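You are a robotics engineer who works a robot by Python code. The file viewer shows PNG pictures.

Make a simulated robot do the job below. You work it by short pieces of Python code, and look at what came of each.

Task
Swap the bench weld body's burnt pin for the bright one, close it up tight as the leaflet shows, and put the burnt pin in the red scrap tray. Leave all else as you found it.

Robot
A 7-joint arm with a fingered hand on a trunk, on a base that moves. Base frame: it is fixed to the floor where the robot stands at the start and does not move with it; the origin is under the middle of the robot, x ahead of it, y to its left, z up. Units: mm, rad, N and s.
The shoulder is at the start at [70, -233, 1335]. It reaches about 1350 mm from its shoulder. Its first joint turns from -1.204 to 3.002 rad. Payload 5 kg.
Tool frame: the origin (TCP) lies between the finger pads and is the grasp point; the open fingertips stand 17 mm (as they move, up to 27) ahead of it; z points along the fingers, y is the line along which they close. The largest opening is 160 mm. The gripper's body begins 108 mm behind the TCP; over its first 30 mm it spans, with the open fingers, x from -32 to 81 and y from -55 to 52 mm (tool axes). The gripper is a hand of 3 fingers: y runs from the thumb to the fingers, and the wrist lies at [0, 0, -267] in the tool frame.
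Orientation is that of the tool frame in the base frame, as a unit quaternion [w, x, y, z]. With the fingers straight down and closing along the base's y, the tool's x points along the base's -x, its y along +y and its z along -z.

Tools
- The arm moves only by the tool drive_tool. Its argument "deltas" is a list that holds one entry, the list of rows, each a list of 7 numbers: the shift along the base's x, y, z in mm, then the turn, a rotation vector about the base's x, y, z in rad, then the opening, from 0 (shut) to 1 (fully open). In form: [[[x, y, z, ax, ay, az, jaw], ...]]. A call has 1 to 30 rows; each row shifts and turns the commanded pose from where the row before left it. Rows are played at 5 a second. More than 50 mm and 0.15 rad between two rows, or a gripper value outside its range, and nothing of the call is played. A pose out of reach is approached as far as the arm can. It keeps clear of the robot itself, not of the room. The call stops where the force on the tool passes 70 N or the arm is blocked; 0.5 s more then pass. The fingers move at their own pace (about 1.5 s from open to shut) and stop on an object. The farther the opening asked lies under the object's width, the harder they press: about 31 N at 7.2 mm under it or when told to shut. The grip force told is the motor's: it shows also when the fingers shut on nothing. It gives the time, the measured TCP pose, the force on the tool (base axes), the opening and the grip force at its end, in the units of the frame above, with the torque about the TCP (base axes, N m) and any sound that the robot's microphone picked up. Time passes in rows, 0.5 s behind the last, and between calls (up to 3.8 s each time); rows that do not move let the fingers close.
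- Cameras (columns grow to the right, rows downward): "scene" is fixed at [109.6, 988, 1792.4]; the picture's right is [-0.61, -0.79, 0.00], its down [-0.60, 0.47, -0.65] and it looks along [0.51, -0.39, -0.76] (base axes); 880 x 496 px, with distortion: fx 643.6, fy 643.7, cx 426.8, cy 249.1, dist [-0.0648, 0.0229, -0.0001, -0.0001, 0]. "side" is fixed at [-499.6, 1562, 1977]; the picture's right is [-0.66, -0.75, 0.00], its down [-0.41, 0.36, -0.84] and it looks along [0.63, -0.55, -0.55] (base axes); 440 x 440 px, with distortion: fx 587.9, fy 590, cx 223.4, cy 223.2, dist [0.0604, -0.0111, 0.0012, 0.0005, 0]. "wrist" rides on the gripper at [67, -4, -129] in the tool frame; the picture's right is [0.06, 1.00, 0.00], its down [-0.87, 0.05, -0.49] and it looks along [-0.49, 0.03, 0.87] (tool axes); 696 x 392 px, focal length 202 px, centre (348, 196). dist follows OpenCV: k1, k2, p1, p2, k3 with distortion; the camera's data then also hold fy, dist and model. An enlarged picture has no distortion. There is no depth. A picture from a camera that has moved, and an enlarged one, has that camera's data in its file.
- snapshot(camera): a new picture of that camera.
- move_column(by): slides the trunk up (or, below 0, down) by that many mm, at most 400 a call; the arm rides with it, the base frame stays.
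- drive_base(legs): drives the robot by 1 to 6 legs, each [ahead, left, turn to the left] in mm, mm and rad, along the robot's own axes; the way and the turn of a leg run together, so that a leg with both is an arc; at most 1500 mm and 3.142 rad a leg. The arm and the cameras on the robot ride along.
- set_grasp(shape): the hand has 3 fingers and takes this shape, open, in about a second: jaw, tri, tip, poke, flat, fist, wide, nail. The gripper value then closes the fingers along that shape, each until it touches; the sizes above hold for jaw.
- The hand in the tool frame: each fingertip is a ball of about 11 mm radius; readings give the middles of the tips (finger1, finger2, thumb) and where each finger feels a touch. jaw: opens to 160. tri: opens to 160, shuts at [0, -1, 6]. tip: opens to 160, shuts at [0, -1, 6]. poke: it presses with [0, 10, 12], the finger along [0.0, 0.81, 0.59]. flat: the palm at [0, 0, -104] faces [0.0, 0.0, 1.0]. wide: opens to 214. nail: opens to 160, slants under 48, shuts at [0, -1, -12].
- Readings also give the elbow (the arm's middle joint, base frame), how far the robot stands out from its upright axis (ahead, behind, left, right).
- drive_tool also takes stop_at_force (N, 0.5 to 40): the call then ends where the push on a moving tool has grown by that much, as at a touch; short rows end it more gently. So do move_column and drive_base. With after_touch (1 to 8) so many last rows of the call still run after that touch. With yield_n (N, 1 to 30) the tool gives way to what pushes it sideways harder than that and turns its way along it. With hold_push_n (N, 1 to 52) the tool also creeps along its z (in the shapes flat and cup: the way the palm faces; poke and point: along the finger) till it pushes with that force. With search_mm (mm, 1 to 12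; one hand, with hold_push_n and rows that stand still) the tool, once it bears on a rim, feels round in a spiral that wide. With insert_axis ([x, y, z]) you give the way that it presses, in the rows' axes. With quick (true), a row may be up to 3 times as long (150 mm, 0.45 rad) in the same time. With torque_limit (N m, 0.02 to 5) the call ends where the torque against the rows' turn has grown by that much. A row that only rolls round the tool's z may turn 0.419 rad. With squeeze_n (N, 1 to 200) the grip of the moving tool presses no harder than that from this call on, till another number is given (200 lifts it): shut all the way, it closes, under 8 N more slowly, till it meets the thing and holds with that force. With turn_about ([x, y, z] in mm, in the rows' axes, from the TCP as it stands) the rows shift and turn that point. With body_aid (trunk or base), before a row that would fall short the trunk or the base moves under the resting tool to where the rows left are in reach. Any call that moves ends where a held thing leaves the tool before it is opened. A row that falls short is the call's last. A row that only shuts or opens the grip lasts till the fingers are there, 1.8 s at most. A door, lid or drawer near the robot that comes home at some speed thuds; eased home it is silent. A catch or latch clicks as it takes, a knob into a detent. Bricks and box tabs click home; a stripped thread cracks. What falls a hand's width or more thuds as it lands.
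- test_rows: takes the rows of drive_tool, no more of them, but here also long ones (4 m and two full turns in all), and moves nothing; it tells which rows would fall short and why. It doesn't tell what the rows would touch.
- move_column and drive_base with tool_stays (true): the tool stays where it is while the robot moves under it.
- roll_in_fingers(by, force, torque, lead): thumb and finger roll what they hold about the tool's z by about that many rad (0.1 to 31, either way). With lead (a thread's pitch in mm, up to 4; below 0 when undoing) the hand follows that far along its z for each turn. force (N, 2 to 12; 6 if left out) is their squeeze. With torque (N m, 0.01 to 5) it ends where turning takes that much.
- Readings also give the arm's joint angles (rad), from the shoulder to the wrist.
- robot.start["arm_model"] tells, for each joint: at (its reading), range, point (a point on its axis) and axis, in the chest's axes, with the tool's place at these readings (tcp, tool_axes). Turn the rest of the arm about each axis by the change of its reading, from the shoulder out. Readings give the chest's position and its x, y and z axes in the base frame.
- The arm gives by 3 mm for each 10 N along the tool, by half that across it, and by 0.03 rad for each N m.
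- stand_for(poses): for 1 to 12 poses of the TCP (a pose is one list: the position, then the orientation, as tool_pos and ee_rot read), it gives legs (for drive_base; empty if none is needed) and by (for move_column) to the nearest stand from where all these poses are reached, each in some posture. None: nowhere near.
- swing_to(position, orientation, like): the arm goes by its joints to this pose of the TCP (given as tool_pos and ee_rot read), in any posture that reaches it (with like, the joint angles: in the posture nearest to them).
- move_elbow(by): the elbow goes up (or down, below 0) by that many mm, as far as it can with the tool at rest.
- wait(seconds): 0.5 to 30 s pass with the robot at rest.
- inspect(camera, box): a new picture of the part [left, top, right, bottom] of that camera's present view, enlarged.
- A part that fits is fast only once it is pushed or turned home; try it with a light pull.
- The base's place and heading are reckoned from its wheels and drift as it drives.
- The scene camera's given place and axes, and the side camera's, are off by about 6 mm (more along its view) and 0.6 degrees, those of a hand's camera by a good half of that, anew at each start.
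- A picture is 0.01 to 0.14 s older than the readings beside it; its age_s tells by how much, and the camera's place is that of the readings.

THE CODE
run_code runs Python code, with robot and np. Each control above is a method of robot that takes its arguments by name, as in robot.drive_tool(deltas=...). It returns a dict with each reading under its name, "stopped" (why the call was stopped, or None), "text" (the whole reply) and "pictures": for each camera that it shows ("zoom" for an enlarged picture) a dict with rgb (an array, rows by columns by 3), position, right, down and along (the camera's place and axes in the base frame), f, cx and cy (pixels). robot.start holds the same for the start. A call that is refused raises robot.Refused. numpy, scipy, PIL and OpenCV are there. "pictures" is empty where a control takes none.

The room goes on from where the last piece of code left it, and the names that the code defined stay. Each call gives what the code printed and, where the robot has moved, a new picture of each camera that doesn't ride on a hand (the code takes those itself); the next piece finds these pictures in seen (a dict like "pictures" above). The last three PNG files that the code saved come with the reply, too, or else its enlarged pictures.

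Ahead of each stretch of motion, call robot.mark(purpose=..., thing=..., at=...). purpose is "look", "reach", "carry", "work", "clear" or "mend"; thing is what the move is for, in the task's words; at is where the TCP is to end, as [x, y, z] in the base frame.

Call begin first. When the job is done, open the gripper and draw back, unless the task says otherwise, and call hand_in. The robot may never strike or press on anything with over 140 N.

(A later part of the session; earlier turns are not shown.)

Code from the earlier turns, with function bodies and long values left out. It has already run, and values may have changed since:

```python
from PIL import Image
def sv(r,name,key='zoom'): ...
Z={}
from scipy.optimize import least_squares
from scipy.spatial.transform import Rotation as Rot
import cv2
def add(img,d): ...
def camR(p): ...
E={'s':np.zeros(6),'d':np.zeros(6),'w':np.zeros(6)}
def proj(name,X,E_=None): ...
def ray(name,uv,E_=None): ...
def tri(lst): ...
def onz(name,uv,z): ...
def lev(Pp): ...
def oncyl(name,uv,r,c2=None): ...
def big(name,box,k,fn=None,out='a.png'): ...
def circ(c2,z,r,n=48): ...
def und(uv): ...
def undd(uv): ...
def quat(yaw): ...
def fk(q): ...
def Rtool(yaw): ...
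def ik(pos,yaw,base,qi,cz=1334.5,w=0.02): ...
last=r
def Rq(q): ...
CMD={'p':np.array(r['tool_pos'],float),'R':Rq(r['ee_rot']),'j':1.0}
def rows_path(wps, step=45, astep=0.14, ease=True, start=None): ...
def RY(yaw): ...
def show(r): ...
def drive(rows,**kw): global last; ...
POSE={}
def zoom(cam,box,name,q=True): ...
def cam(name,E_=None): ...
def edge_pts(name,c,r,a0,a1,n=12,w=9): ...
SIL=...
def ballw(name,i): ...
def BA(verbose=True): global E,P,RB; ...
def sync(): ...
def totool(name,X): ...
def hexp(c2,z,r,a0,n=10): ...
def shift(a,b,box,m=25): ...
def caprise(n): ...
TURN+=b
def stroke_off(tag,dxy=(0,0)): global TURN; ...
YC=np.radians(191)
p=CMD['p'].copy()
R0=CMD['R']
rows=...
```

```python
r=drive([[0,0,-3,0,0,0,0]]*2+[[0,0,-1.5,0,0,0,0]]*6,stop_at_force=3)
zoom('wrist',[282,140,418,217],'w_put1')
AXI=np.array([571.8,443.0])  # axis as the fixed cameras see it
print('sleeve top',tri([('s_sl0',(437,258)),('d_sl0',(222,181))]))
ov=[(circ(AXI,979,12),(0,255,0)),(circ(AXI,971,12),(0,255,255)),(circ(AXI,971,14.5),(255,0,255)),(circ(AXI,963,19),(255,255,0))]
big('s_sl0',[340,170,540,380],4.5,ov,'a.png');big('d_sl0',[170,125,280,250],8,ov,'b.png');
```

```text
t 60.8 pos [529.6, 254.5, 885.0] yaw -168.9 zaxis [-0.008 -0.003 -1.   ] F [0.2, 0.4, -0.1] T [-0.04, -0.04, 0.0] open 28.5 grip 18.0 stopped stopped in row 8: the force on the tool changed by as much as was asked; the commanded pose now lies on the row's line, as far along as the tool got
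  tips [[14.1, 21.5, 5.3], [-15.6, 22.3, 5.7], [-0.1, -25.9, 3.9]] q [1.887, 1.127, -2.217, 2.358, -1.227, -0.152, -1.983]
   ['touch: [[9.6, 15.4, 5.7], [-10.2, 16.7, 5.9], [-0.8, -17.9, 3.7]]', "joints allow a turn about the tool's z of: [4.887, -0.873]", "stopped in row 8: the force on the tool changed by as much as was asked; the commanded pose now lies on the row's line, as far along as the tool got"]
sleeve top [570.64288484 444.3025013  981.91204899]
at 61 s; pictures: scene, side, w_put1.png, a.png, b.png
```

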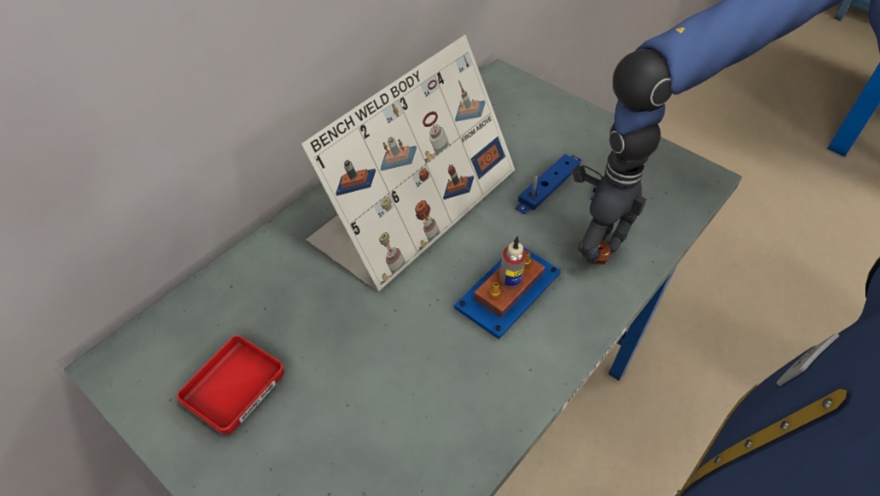

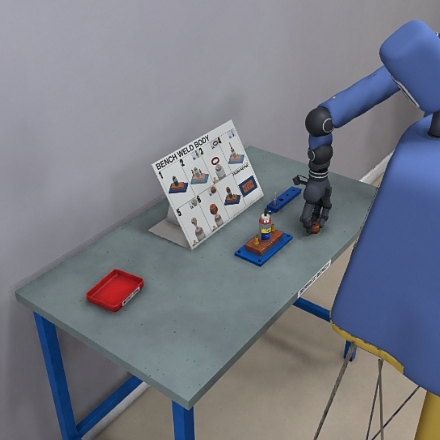

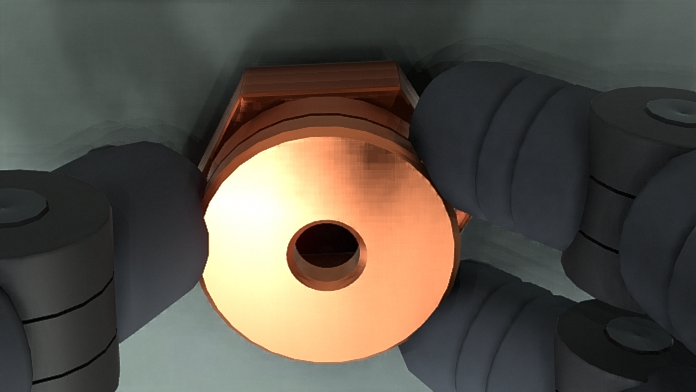

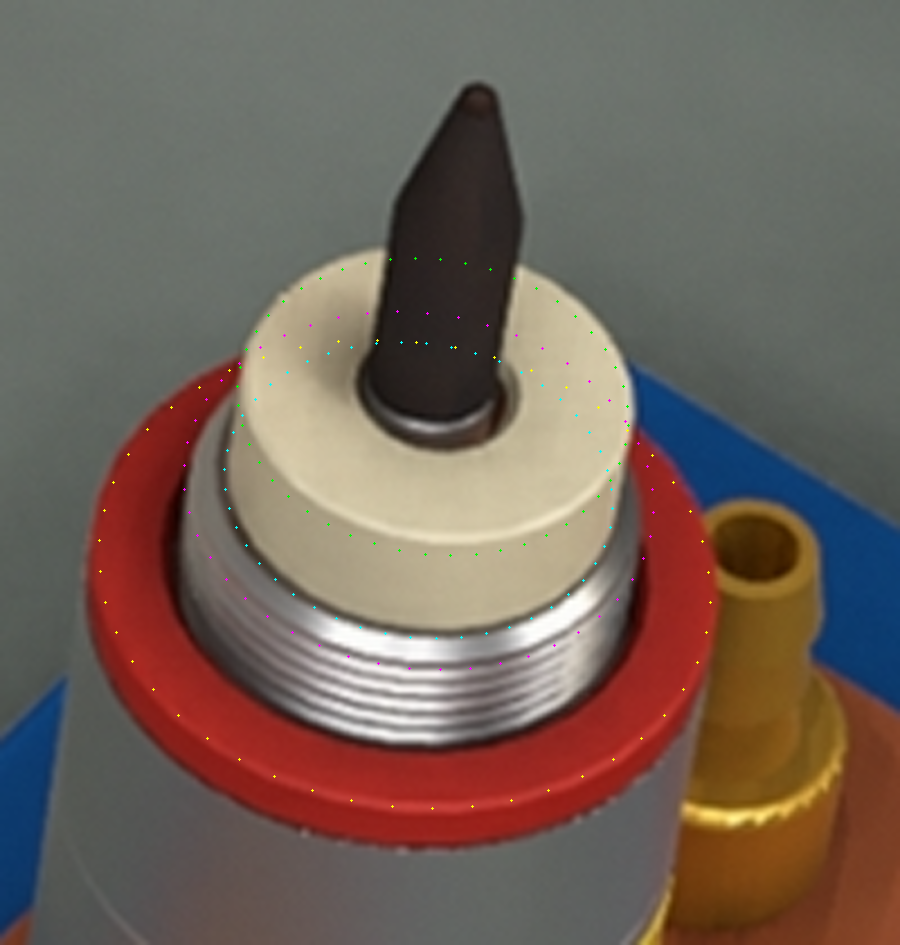

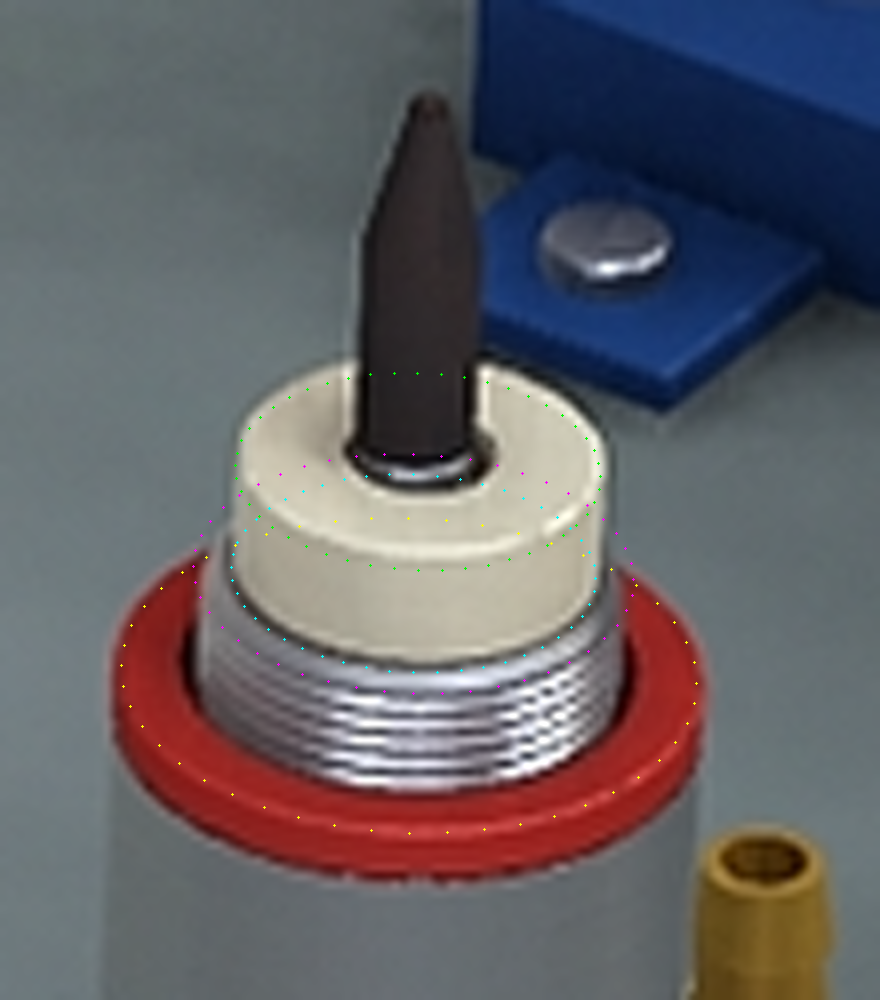

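```python
CAPPOSE=(np.array(last['tool_pos']),Rq(last['ee_rot']))
sync(); CMD['R']=RY(YC)
Y1=np.radians(131)
p=CMD['p'].copy()
robot.mark(purpose='clear',thing='copper cap',at=[p[0],p[1],930])
r=drive([[0,0,0,0,0,0,0.31],[0,0,0,0,0,0,0.31],[0,0,12,0,0,0,0.31],[0,0,28,0,0,0,0.31]])
robot.mark(purpose='reach',thing='ceramic sleeve',at=[571.3,443.4,984])
rows=rows_path([((540,300,1005),RY(np.radians(168)),0.3),((563,410,1048),RY(np.radians(141)),0.28),((571.3,443.4,1032),RY(Y1),0.27,25),((571.3,443.4,996),RY(Y1),0.26,20),((571.3,443.4,984.5),RY(Y1),0.26,12)])
r=drive(rows)
zoom('wrist',[282,150,418,227],'w_sl1')
zoom('side',[228,185,302,259],'d_sl1')
zoom('scene',[443,205,589,287],'s_sl1')
```

```text
t 63.0 pos [529.8, 255.0, 925.8] yaw -168.9 zaxis [-0.004 -0.    -1.   ] F [-0.1, -0.1, 0.5] T [0.02, 0.03, -0.01] open 50.1 grip 0.0 stopped None
  tips [[14.2, 35.0, 5.8], [-14.7, 35.7, 6.1], [0.2, -36.3, 5.0]] q [1.948, 1.145, -2.173, 2.386, -1.29, -0.077, -1.96]
   ["joints allow a turn about the tool's z of: [4.887, -1.047]"]
t 65.8 pos [570.0, 444.6, 984.0] yaw 131.1 zaxis [-0.005  0.002 -1.   ] F [-0.1, -0.5, 0.6] T [-0.01, 0.0, -0.02] open 42.4 grip 0.0 stopped None
  tips [[14.9, 32.5, 5.8], [-15.0, 31.6, 6.6], [0.1, -33.6, 5.3]] q [1.969, 0.726, -2.054, 2.293, -1.22, 0.084, -0.586]
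   ["joints allow a turn about the tool's z of: [3.491, -2.443]"]
at 66 s; pictures: scene, side, w_sl1.png, d_sl1.png, s_sl1.png
```

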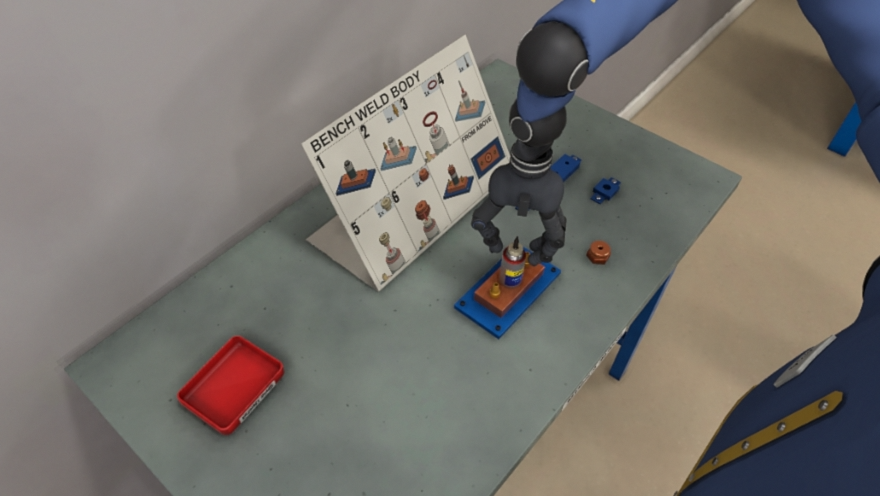

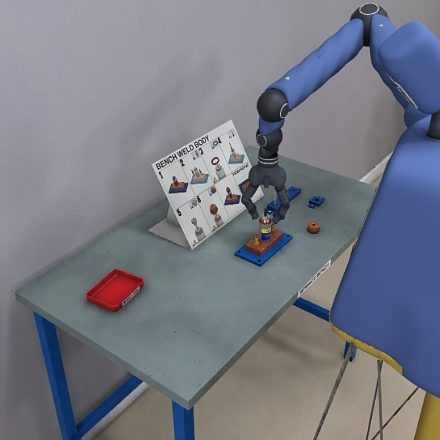

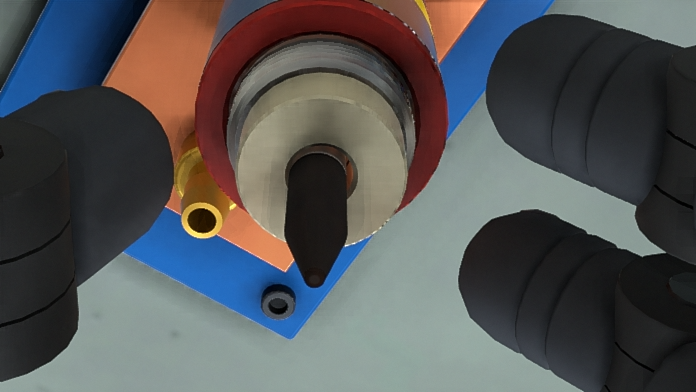

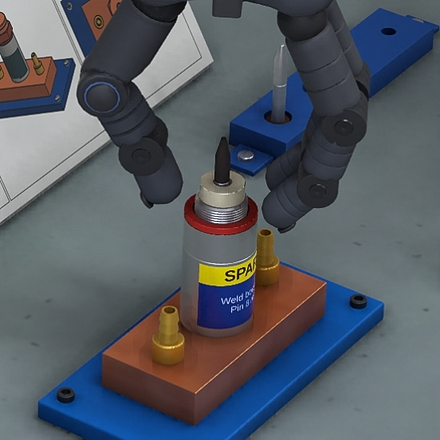

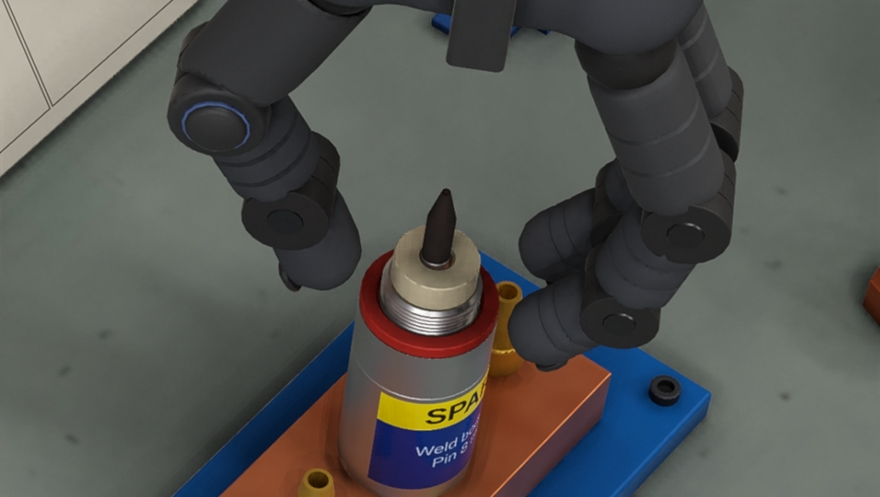

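```python
def tcam(name):
    c,R,p=cam(name); pp,Rr,_=POSE[name]; return Rr.inv().apply(c-pp), R@Rr.as_matrix(), p
def tray_(name,uv):
    c,R,p=tcam(name); d=R.T@np.array([(uv[0]-p['cx'])/p['f'],(uv[1]-p['cy'])/p['f'],1]); return c,d/np.linalg.norm(d)
def tonz(name,uv,z):
    c,d=tray_(name,uv); return c+d*(z-c[2])/d[2]
def tproj(name,X):
    c,R,p=tcam(name); v=(np.asarray(X,float)-c)@R.T
    return np.stack([p['cx']+p['f']*v[...,0]/v[...,2],p['cy']+p['f']*v[...,1]/v[...,2]],-1)
def fitc(name,pts,z=None,r=None):
    def f(x):
        zz=z if z is not None else x[2]; rr=r if r is not None else x[3]
        Q=np.array([tonz(name,uv,zz) for uv in pts]); return np.concatenate([np.hypot(Q[:,0]-x[0],Q[:,1]-x[1])-rr,[1e-4*x[2],1e-4*x[3]]])
    s=least_squares(f,[0,0,z or 0,r or 10]); return np.array([s.x[0],s.x[1],z if z is not None else s.x[2],r if r is not None else s.x[3]]).round(2),round(float(np.std(s.fun)),2)
print(tcam('w_sl1')[0],tcam('w_cap6')[0])
for n,uv,z in [('w_cap4',(319,246),975.5-988.8),('w_cap6',(325,246),976.6-989.55),('w_cap7',(325,247),977.3-990.05),('w_cap13',(324,257),992.4-991.27),('w_cap14',(327,253),993.6-992.5),('w_cap16',(324,251),0.5),('w_put1',(327,255),0.5),('w_sl1',(322,175),4.0)]:
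    print(n,tonz(n,uv,z).round(2))
print(fitc('w_sl1',[(238,170),(408,172),(323,98),(262,120),(386,122),(270,232),(380,229)],z=4.0))
def tbig(name,box,k,fn,out='a.png'):
    im=np.asarray(Z[name]['rgb']).astype('uint8')[box[1]:box[3],box[0]:box[2]]
    im=cv2.resize(im,None,fx=k,fy=k,interpolation=cv2.INTER_CUBIC).copy()
    for pts,col in fn:
        for a in (tproj(name,pts)-np.array(box[:2]))*k: cv2.circle(im,(int(round(a[0])),int(round(a[1]))),1,col,-1)
    Image.fromarray(im).save(out)
c=tonz('w_sl1',(322,175),4.0)[:2]
tbig('w_sl1',[170,0,480,310],3,[(circ(c,4,12),(0,255,0)),(circ(c,4,4.9),(0,255,0)),(circ(c,12.3,12),(0,255,255)),(circ(c,21,19.3),(255,255,0))])
```

```text
[  66.11478907   -3.12571671 -125.71258436] [  66.79739726   -3.63542414 -125.79196625]
w_cap4 [  0.42  -0.95 -13.3 ]
w_cap6 [  0.83  -1.13 -12.95]
w_cap7 [ -0.14   2.18 -12.75]
w_cap13 [-3.33  1.03  1.13]
w_cap14 [-0.39  0.92  1.1 ]
w_cap16 [-1.1  -1.24  0.5 ]
w_put1 [-1.73 -0.17  0.5 ]
w_sl1 [ 2.3  -1.15  4.  ]
(array([ 2.13, -1.  ,  4.  , 11.84]), 0.06)
at 66 s; pictures: a.png
```

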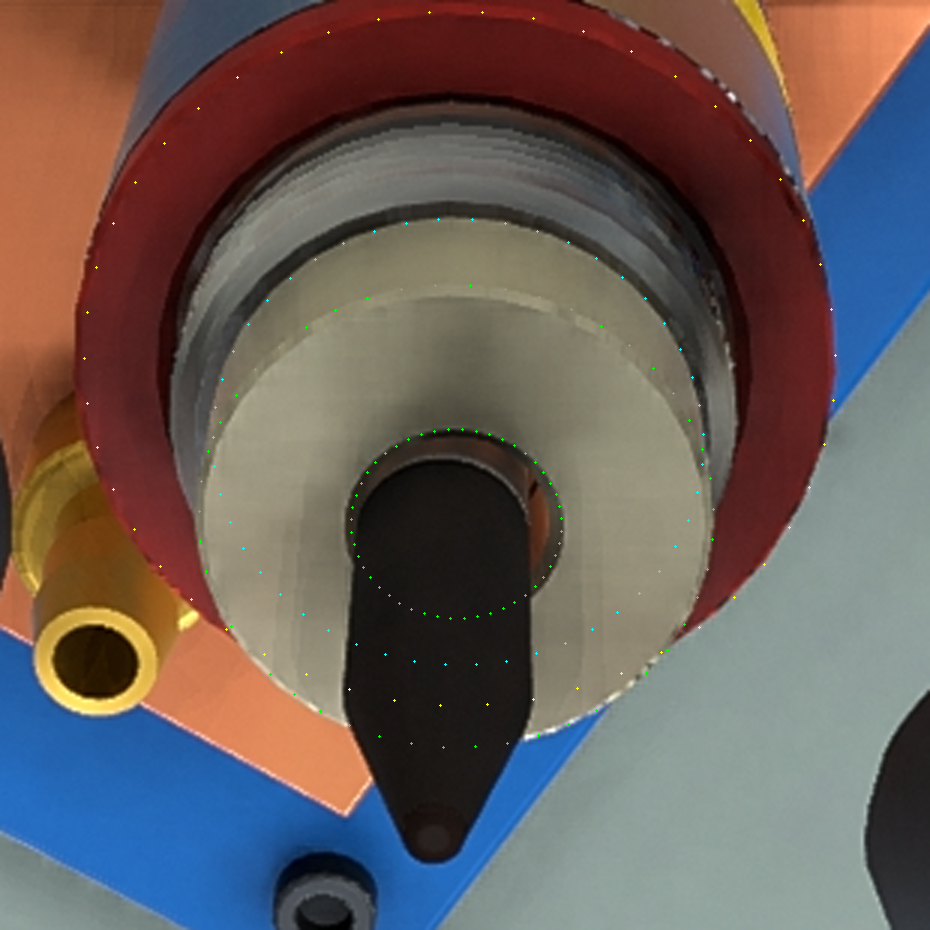

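```python
L=[]
for n in Z:
    if n[0]=='w' and n in POSE:
        p=Z[n];pp,Rr,_=POSE[n]; c=Rr.inv().apply(np.array(p['position'])-pp); R=Rot.from_matrix(camR(p)@Rr.as_matrix()); L.append((c,R))
        print(n,c.round(1),(R*L[0][1].inv()).as_rotvec().round(4))
r=robot.inspect(camera='wrist',box=[282,150,418,227]); print(r.keys(), r['pictures']['zoom']['position'],Z['w_sl1']['position'])
```

```text
w_body2a [  67.2   -4.1 -130.6] [0. 0. 0.]
w_body2b [  67.2   -4.1 -130.6] [0. 0. 0.]
w_hold2 [  67.2   -4.1 -130.6] [0. 0. 0.]
w_hand2 [  67.2   -4.1 -130.6] [0. 0. 0.]
w_cap3 [  67.6   -4.4 -128.2] [ 0.0025 -0.0004  0.0021]
w_cap4 [  67.6   -4.7 -129.9] [-0.0001 -0.001   0.0013]
w_cap5 [  66.1   -2.7 -130.1] [ 0.0016 -0.002   0.0023]
w_cap6 [  68.9   -5.7 -130. ] [ 0.004  -0.0014  0.0017]
w_cap7 [  67.8   -2.2 -130.6] [-0.0004 -0.0004  0.0014]
w_cap9 [  66.2   -4.8 -131. ] [-0.0006 -0.0011  0.0007]
w_cap10 [  65.3   -4.8 -129. ] [ 0.0004 -0.0012  0.0015]
w_cap11 [  67.    -2.4 -128.9] [-0.0007 -0.0008  0.0003]
w_cap13 [  65.4   -3.5 -129.1] [ 0.0004 -0.0027  0.0013]
w_cap14 [  68.2   -3.6 -128.9] [0.0041 0.     0.0029]
w_cap15 [  67.2   -4.2 -130.8] [ 0.0001 -0.0042  0.0026]
w_cap16 [  66.7   -5.3 -130.5] [-0.0021  0.0002  0.0008]
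w_put1 [  66.3   -4.5 -129.9] [-0.0025  0.001   0.0005]
w_sl1 [  68.2   -5.2 -129.9] [ 0.0008 -0.0026  0.0029]
dict_keys(['stopped', 'text', '5.09 times; it has an f, cx and cy of its own', 'pictures']) [ 619.4  396.3 1113.5] [ 619.4  396.3 1113.5]
at 66 s; pictures: 119_zoom.png
```

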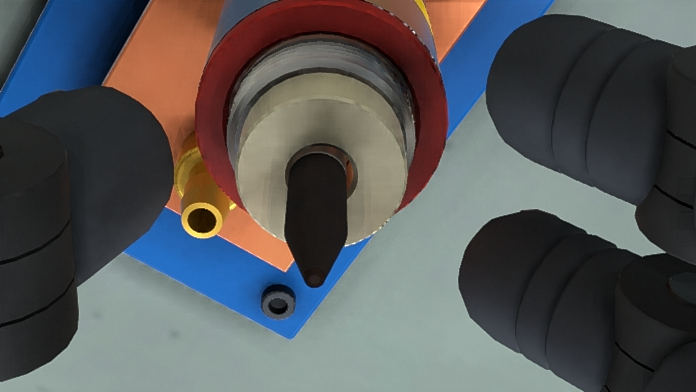

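```python
C0=np.mean([l[0] for l in L],0); R0c=Rot.from_quat([l[1].as_quat() for l in L]).mean().as_matrix()
HE=E['w'].copy()
def tcam(name,he=None):
    he=HE if he is None else he
    return C0+R0c.T@he[:3], Rot.from_rotvec(he[3:]).as_matrix()@R0c, Z[name]
def tray_(name,uv,he=None):
    c,R,p=tcam(name,he); d=R.T@np.array([(uv[0]-p['cx'])/p['f'],(uv[1]-p['cy'])/p['f'],1]); return c,d/np.linalg.norm(d)
S2=[(n,i,p) for n,i,p in SIL if n[0]=='w']
for n in ['w_cap3','w_cap9','w_sl1']:
    for i,(a0,a1) in enumerate([(150,265),(150,265),(-80,30)]):
        B=POSE[n][2][i]; c=tproj(n,B); cc,R,p=tcam(n); rr=p['f']*RB[int(i==2)]/np.linalg.norm(B-cc)
        S2.append((n,i,edge_pts(n,c,rr,a0,a1,w=10)))
def f(x):
    r=[x[:6]/np.array([2.2,2.2,3.5,.004,.004,.004]),(x[6:8]-[10.5,11.4])/0.15,x[8:]/0.45]
    for k,(n,i,pts) in enumerate(S2):
        B=POSE[n][2][i]+x[8+3*k:11+3*k]
        r.append([(np.linalg.norm(np.cross(B-tray_(n,uv,x[:6])[0],tray_(n,uv,x[:6])[1]))-x[6+int(i==2)])/0.25 for uv in pts])
    return np.concatenate(r)
s=least_squares(f,np.concatenate([HE,[10.5,11.4],np.zeros(3*len(S2))]),loss='soft_l1',x_scale='jac')
print(s.x[:8].round(4),np.sqrt(np.mean(s.fun**2))); HE=s.x[:6]; print(tcam('w_sl1')[0])
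for n,uv,z in [('w_cap4',(319,246),975.5-988.8),('w_cap6',(325,246),976.6-989.55),('w_cap7',(325,247),977.3-990.05),('w_cap13',(324,257),992.4-991.27),('w_cap14',(327,253),993.6-992.5),('w_cap16',(324,251),0.5),('w_put1',(327,255),0.5),('w_sl1',(322,175),4.0)]:
    print(n,tonz(n,uv,z).round(2))
print(fitc('w_sl1',[(238,170),(408,172),(323,98),(262,120),(386,122),(270,232),(380,229)],r=12))
```

```text
[ 1.872  -0.0718  3.7959 -0.0009 -0.0005 -0.0018 10.4134 11.5018] 1.0338126159699237
[  65.38981056   -2.15518892 -126.59990494]
w_cap4 [ -0.19  -0.47 -13.3 ]
w_cap6 [ -0.34   0.3  -12.95]
w_cap7 [ -0.61   0.31 -12.75]
w_cap13 [-2.05  0.11  1.13]
w_cap14 [-1.37  0.5   1.1 ]
w_cap16 [-0.77  0.05  0.5 ]
w_put1 [-1.37  0.5   0.5 ]
w_sl1 [ 1.37 -0.39  4.  ]
(array([ 0.71, -0.22,  4.97, 12.  ]), 0.07)
at 66 s; pictures: none, as the robot has not moved
```

```python
r=drive([[1.3,-0.9,-0.5,0,0,0,0.2],[0,0,0,0,0,0,0],[0,0,0,0,0,0,0],[0,0,0,0,0,0,0]],squeeze_n=8)
zoom('wrist',[282,150,418,227],'w_sl2')
zoom('side',[228,185,302,259],'d_sl2')
print(CMD['p'])
```

```text
t 67.9 pos [571.4, 442.8, 983.1] yaw 131.2 zaxis [-0.005  0.004 -1.   ] F [0.1, -0.4, 0.2] T [-0.04, -0.01, 0.02] open 13.6 grip 8.0 stopped None
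  tips [[14.7, 12.1, 5.7], [-15.0, 12.4, 5.6], [0.0, -22.5, 5.5]] q [1.969, 0.73, -2.056, 2.292, -1.22, 0.084, -0.59]
   ['mean force: [-0.07, 0.11, 0.26]', 'touch: [[8.9, 6.8, 6.3], [-9.1, 6.9, 5.7], [-0.3, -11.8, 5.8]]', "joints allow a turn about the tool's z of: [3.491, -2.443]"]
[572.6 442.5 984. ]
at 68 s; pictures: scene, side, w_sl2.png, d_sl2.png
```

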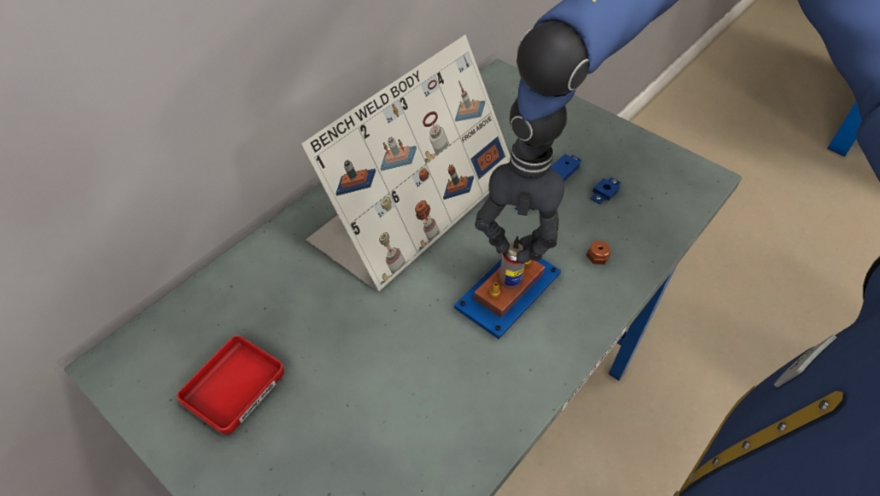

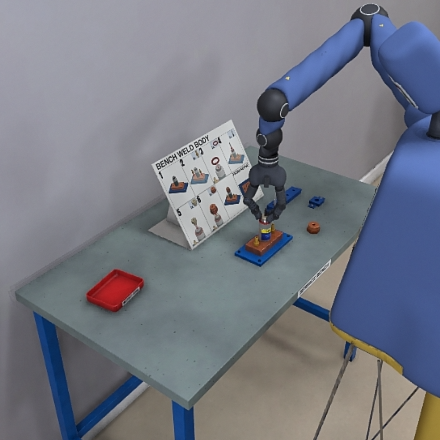

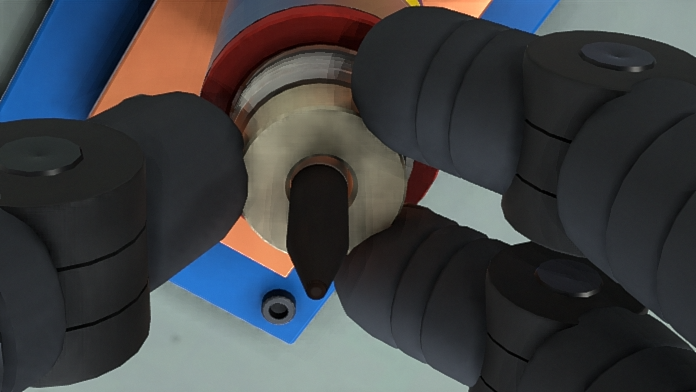

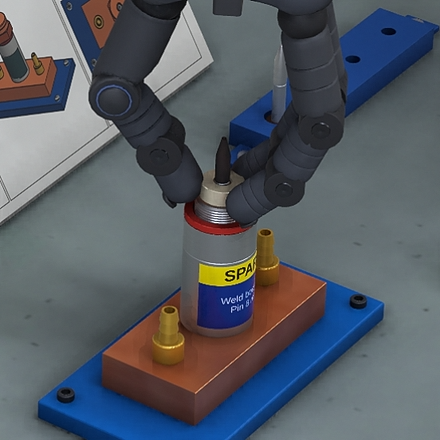

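```python
robot.mark(purpose='carry',thing='ceramic sleeve to the bench',at=[615,275,882])
r=drive([[0,0,4,0,0,0,0],[0,0,8,0,0,0,0],[0,0,10,0,0,0,0],[0,0,12,0,0,0,0],[0,0,12,0,0,0,0],[0,0,14,0,0,0,0]])
zoom('wrist',[282,130,418,207],'w_sl3')
zoom('side',[228,170,302,244],'d_sl3')
zoom('scene',[443,195,589,277],'s_sl3')
```

```text
t 69.7 pos [571.7, 442.5, 1042.9] yaw 131.2 zaxis [-0.005  0.004 -1.   ] F [-0.1, -0.6, -0.2] T [0.0, 0.01, 0.02] open 13.8 grip 7.6 stopped None
  tips [[14.7, 12.1, 5.7], [-15.0, 12.4, 5.6], [0.0, -22.5, 5.5]] q [2.049, 0.744, -2.009, 2.304, -1.264, 0.188, -0.585]
   ['touch: [[9.3, 6.6, 6.1], [-9.1, 6.9, 6.1], [-0.2, -10.7, 4.8]]', "joints allow a turn about the tool's z of: [3.491, -2.443]"]
at 70 s; pictures: scene, side, w_sl3.png, d_sl3.png, s_sl3.png
```

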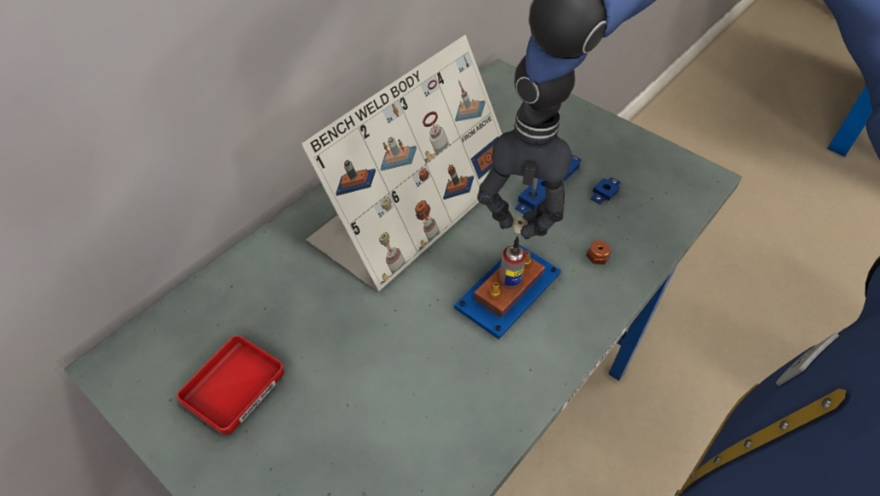

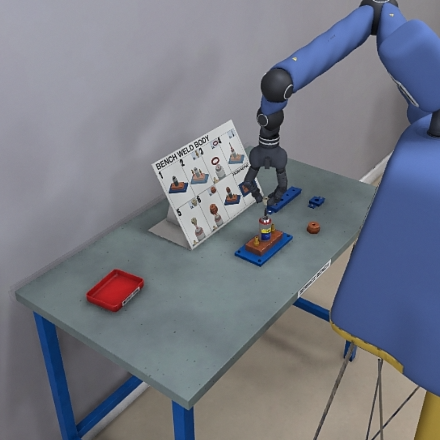

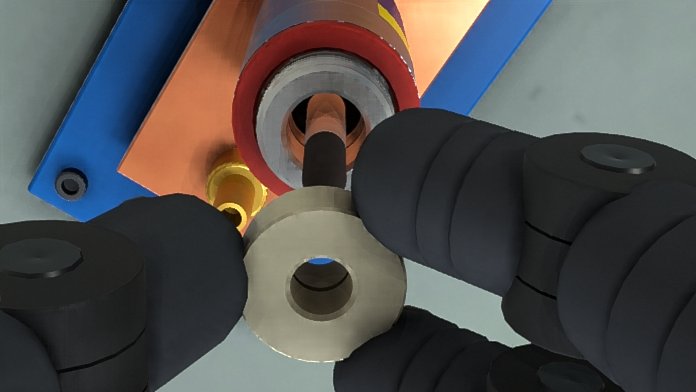

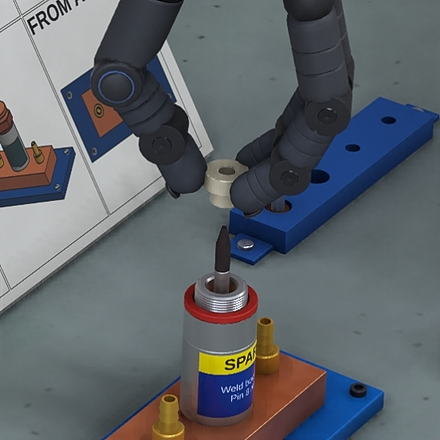

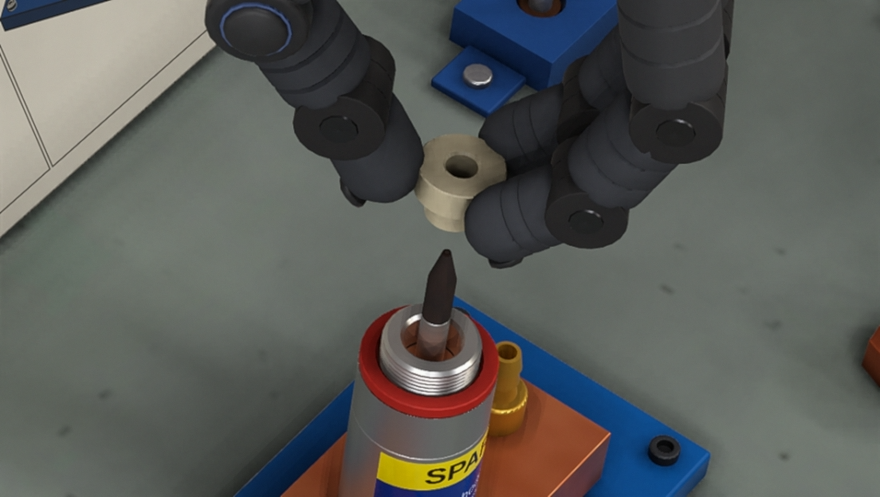

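```python
R1=CMD['R']
rows=rows_path([((583,400,1046),R1,0),((605,315,985),R1,0),((614,278,925),R1,0,38),((615,275,891),R1,0,18)])
r=drive(rows)
r=drive([[0,0,-2.5,0,0,0,0]]*2+[[0,0,-1.2,0,0,0,0]]*9,stop_at_force=2)
zoom('wrist',[282,150,418,227],'w_sl4')
zoom('side',[255,180,329,254],'d_sl4')
```

```text
t 71.6 pos [615.5, 276.0, 892.0] yaw 131.2 zaxis [-0.007  0.003 -1.   ] F [0.1, -0.3, -0.6] T [0.01, 0.02, 0.02] open 13.2 grip 8.1 stopped None
  tips [[14.7, 12.1, 5.7], [-14.7, 13.8, 6.7], [0.0, -22.5, 5.5]] q [1.909, 1.025, -2.213, 2.182, -1.187, -0.052, -1.005]
   ['touch: [[9.1, 6.6, 5.7], [-8.5, 7.9, 6.3], [0.1, -13.0, 4.8]]', "joints allow a turn about the tool's z of: [4.014, -1.92]"]
t 73.9 pos [615.2, 275.9, 881.7] yaw 131.2 zaxis [-0.003  0.003 -1.   ] F [0.3, -0.1, -0.3] T [-0.04, -0.01, 0.02] open 13.6 grip 8.1 stopped stopped in row 9: the force on the tool changed by as much as was asked; the commanded pose now lies on the row's line, as far along as the tool got
  tips [[14.7, 12.1, 5.7], [-14.5, 11.8, 6.0], [0.0, -22.5, 5.5]] q [1.888, 1.025, -2.213, 2.176, -1.175, -0.07, -1.011]
   ['touch: [[9.0, 6.6, 5.7], [-8.7, 6.1, 6.6], [0.1, -12.7, 5.4]]', "joints allow a turn about the tool's z of: [4.014, -1.92]", "stopped in row 9: the force on the tool changed by as much as was asked; the commanded pose now lies on the row's line, as far along as the tool got"]
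at 74 s; pictures: scene, side, w_sl4.png, d_sl4.png
```

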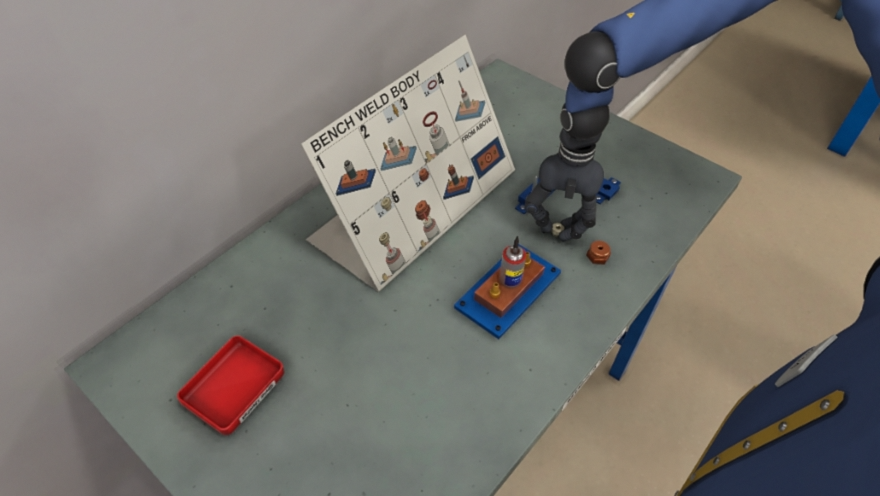

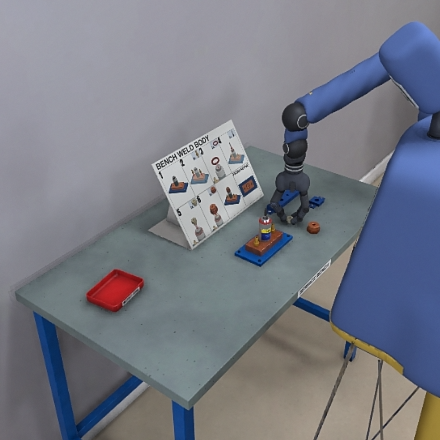

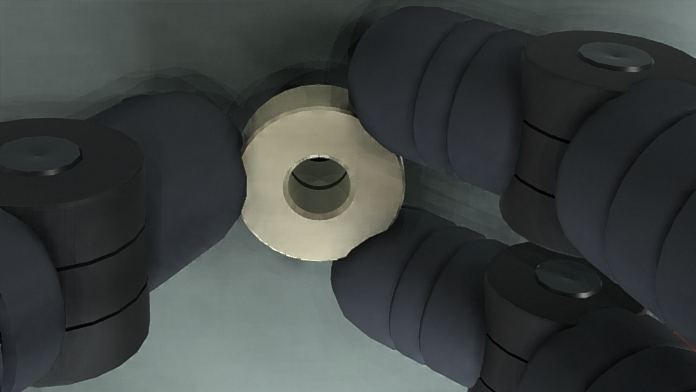

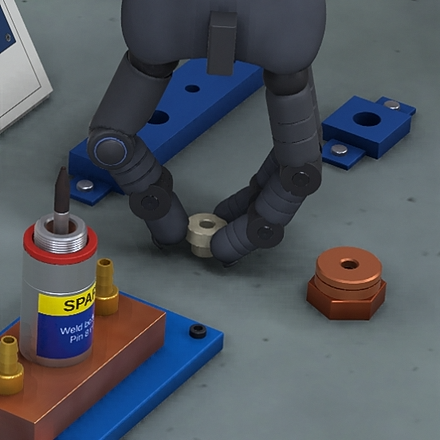

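```python
SLPOSE=np.array(last['tool_pos'])
OFF=[]
sync(); CMD['R']=RY(Y1)
robot.mark(purpose='clear',thing='ceramic sleeve',at=[615,276,925])
r=drive([[0,0,0,0,0,0,0.14],[0,0,0,0,0,0,0.25],[0,0,0,0,0,0,0.25],[0,0,12,0,0,0,0.25],[0,0,30,0,0,0,0.3]]);OFF.append(np.array(r['tool_pos'])-CMD['p'])
zoom('side',[255,180,329,254],'d_sl5')
robot.mark(purpose='reach',thing='burnt pin',at=[571.5,443.2,995])
rows=rows_path([((606,315,1005),RY(Y1),0.5),((582,405,1048),RY(Y1),0.7),((571.5,443.2,1045),RY(Y1),0.8)])
r=drive(rows);OFF.append(np.array(r['tool_pos'])-CMD['p'])
r=robot.set_grasp(shape='tip'); last=r; CMD['j']=1.0; show(r)
zoom('wrist',[282,110,418,187],'w_pin0')
r2=robot.snapshot(camera='wrist'); p=sv(r2,'c.png','wrist')
```

```text
t 76.4 pos [614.1, 275.8, 923.6] yaw 131.2 zaxis [-0.002  0.005 -1.   ] F [0.2, 0.3, 0.0] T [-0.04, -0.02, 0.02] open 47.9 grip 0.1 stopped None
  tips [[15.3, 34.4, 6.0], [-15.2, 34.5, 5.7], [-0.4, -35.8, 5.0]] q [1.944, 1.044, -2.178, 2.203, -1.236, -0.014, -0.995]
   ["joints allow a turn about the tool's z of: [4.014, -1.92]"]
t 79.0 pos [573.2, 445.4, 1042.4] yaw 131.2 zaxis [-0.003  0.003 -1.   ] F [0.0, 0.4, 0.5] T [0.04, 0.0, -0.03] open 127.3 grip 0.0 stopped None
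  tips [[14.7, 74.8, 6.8], [-14.7, 74.1, 6.6], [0.5, -76.4, 4.8]] q [2.047, 0.742, -2.0, 2.3, -1.269, 0.194, -0.583]
   ["joints allow a turn about the tool's z of: [3.491, -2.443]"]
t 79.9 pos [572.3, 445.3, 1041.6] yaw 131.2 zaxis [-0.003  0.003 -1.   ] F [0.4, -0.2, 0.0] T [0.0, 0.03, -0.01] open 158.6 grip 0.1 stopped None
  tips [[15.2, 90.4, 6.1], [-15.7, 90.9, 5.4], [-0.3, -91.7, 4.6]] q [2.049, 0.742, -1.998, 2.3, -1.269, 0.195, -0.583]
at 80 s; pictures: scene, side, d_sl5.png, w_pin0.png, c.png
```

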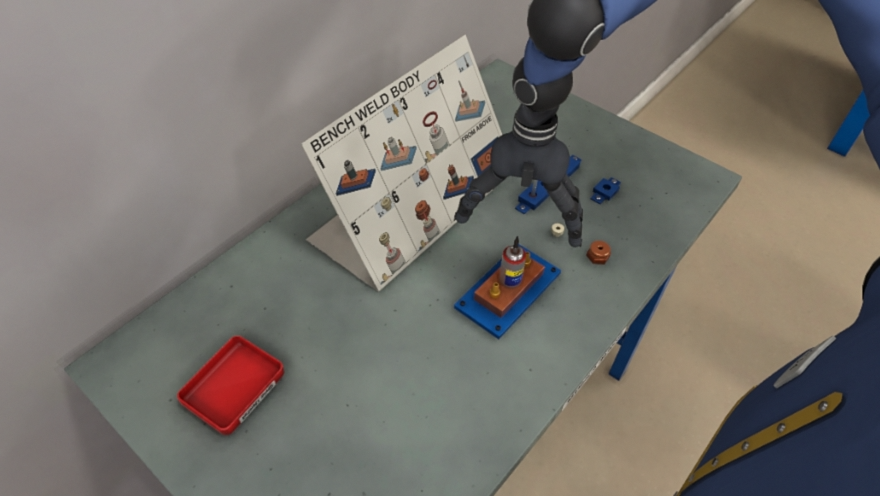

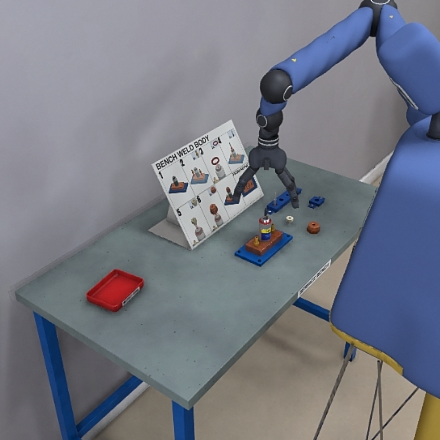

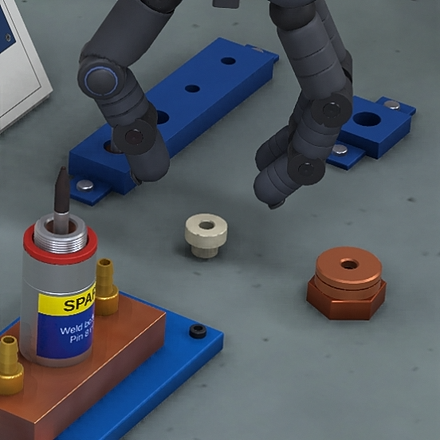

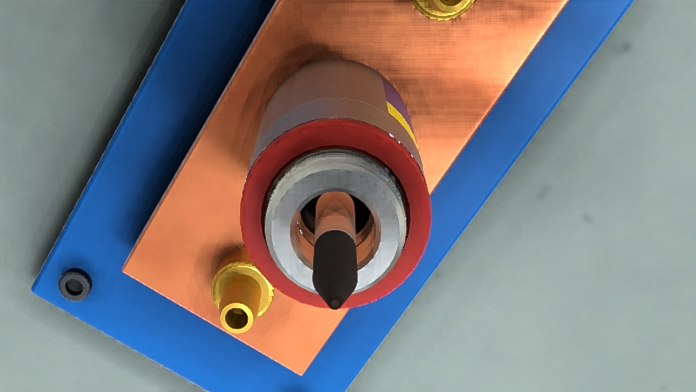

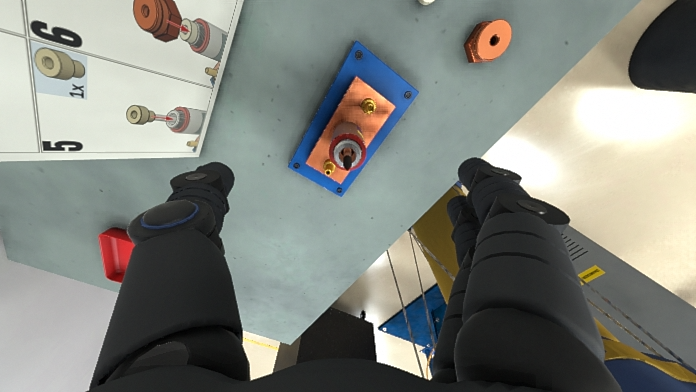

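```python
print(tonz('w_pin0',(335,222),1042-971.7),tonz('w_pin0',(335,303),1042-1007.7))
rows=[[-0.3,-0.4,-4,0,0,0,j] for j in (0.85,0.7,0.55,0.4)]+[[0,0,-6,0,0,0,j] for j in (0.27,0.2,0.15)]+[[0,0,-6,0,0,0,0.13]]*2
r=drive(rows);OFF.append(np.array(r['tool_pos'])-CMD['p']);print(CMD['p'],np.round(OFF,1))
zoom('wrist',[282,150,418,227],'w_pin1')
zoom('side',[228,185,302,259],'d_pin1')
zoom('scene',[443,205,589,287],'s_pin1')
```

```text
[ 3.12854159  1.24676891 70.3       ] [ 0.65568202  1.44668605 34.3       ]
t 82.4 pos [570.3, 441.8, 997.1] yaw 131.2 zaxis [-0.003  0.003 -1.   ] F [0.2, -0.3, 0.1] T [0.03, 0.0, -0.02] open 27.7 grip 3.4 stopped None
  tips [[14.7, 21.9, 6.4], [-14.9, 23.0, 7.4], [-0.2, -28.9, 4.7]] q [1.984, 0.738, -2.033, 2.3, -1.239, 0.11, -0.586]
   ["joints allow a turn about the tool's z of: [3.491, -2.443]"]
[570.3 441.6 999. ] [[-1.1 -0.1 -0.1]
 [ 1.7  2.2 -2.6]
 [-0.   0.2 -1.9]]
at 82 s; pictures: scene, side, w_pin1.png, d_pin1.png, s_pin1.png
```

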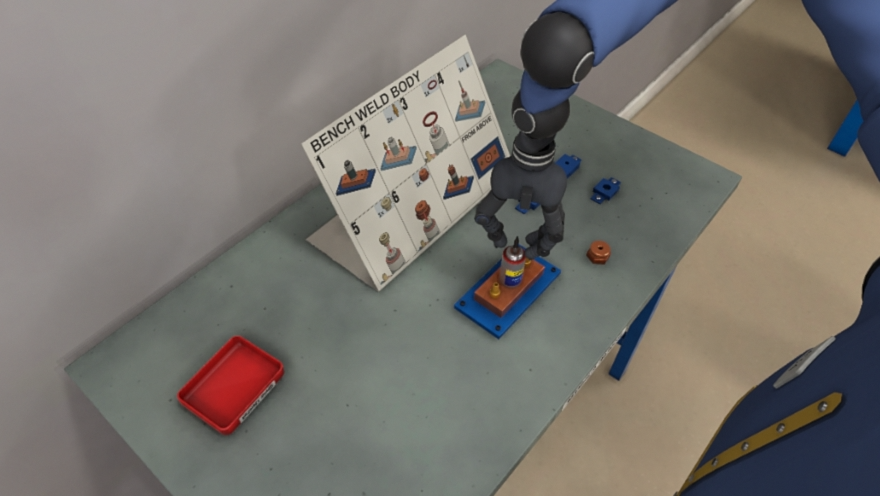

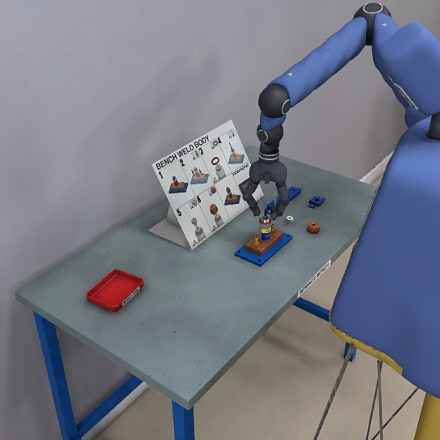

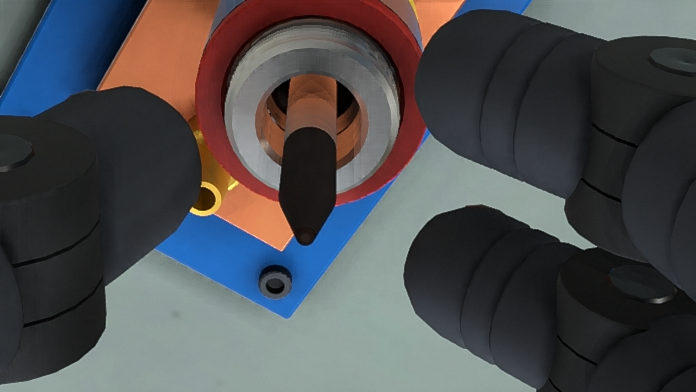

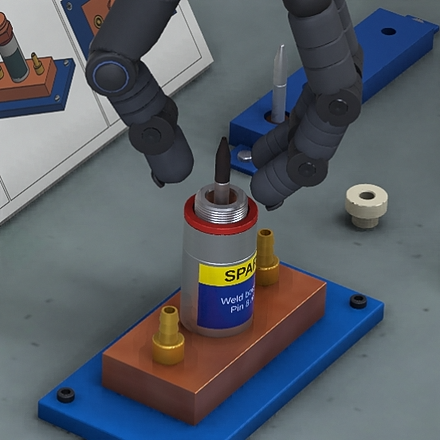

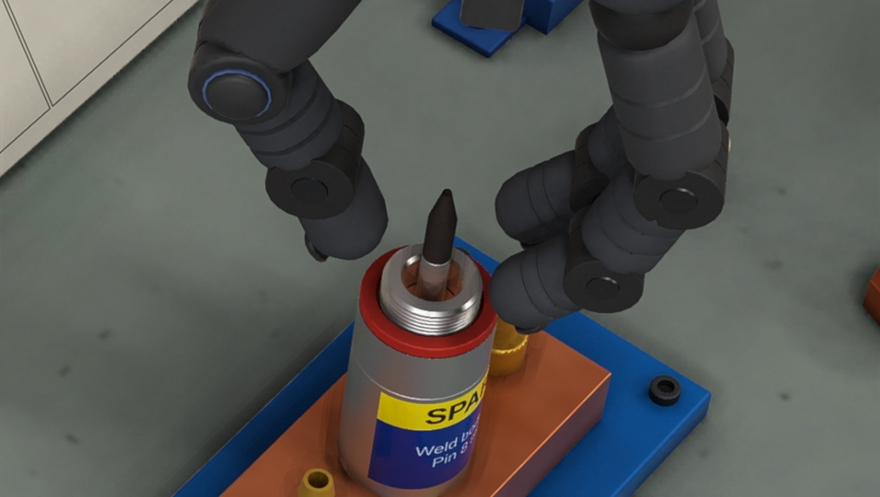

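```python
tp=tonz('w_pin1',(305,238),997.3-1007.7); nk=fitc('w_pin1',[(225,124),(400,124),(313,50),(240,168),(380,172),(255,70),(372,72)],z=997.3-971.7); print(tp,nk)
pin_t=tp+(np.array(nk[0][:3])-tp)*(6-tp[2])/(nk[0][2]-tp[2]); print(pin_t)
d=RY(Y1).apply([pin_t[0]-8.0,pin_t[1]-0.0,0]); print(d)
r=drive([[d[0]/2,d[1]/2,0,0,0,0,0.13],[d[0]/2,d[1]/2,0,0,0,0,0.11]],squeeze_n=10);OFF.append(np.array(r['tool_pos'])-CMD['p'])
zoom('wrist',[282,150,418,227],'w_pin2')
zoom('scene',[443,205,589,287],'s_pin2')
```

```text
[ -0.77709513  -2.2998663  -10.4       ] (array([-1.4 , -2.09, 25.6 , 13.66]), 0.24)
[-1.06086291 -2.20426054  6.        ]
[-4.28088437  8.28444507  0.        ]
t 83.3 pos [565.8, 450.4, 996.4] yaw 131.2 zaxis [-0.003  0.003 -1.   ] F [-0.6, 0.0, 0.5] T [0.0, -0.01, -0.02] open 18.8 grip 0.0 stopped None
  tips [[14.8, 19.4, 5.8], [-14.8, 19.8, 5.9], [-0.4, -20.2, 3.5]] q [1.99, 0.719, -2.037, 2.304, -1.229, 0.112, -0.564]
   ["joints allow a turn about the tool's z of: [3.491, -2.443]"]
at 83 s; pictures: scene, side, w_pin2.png, s_pin2.png
```

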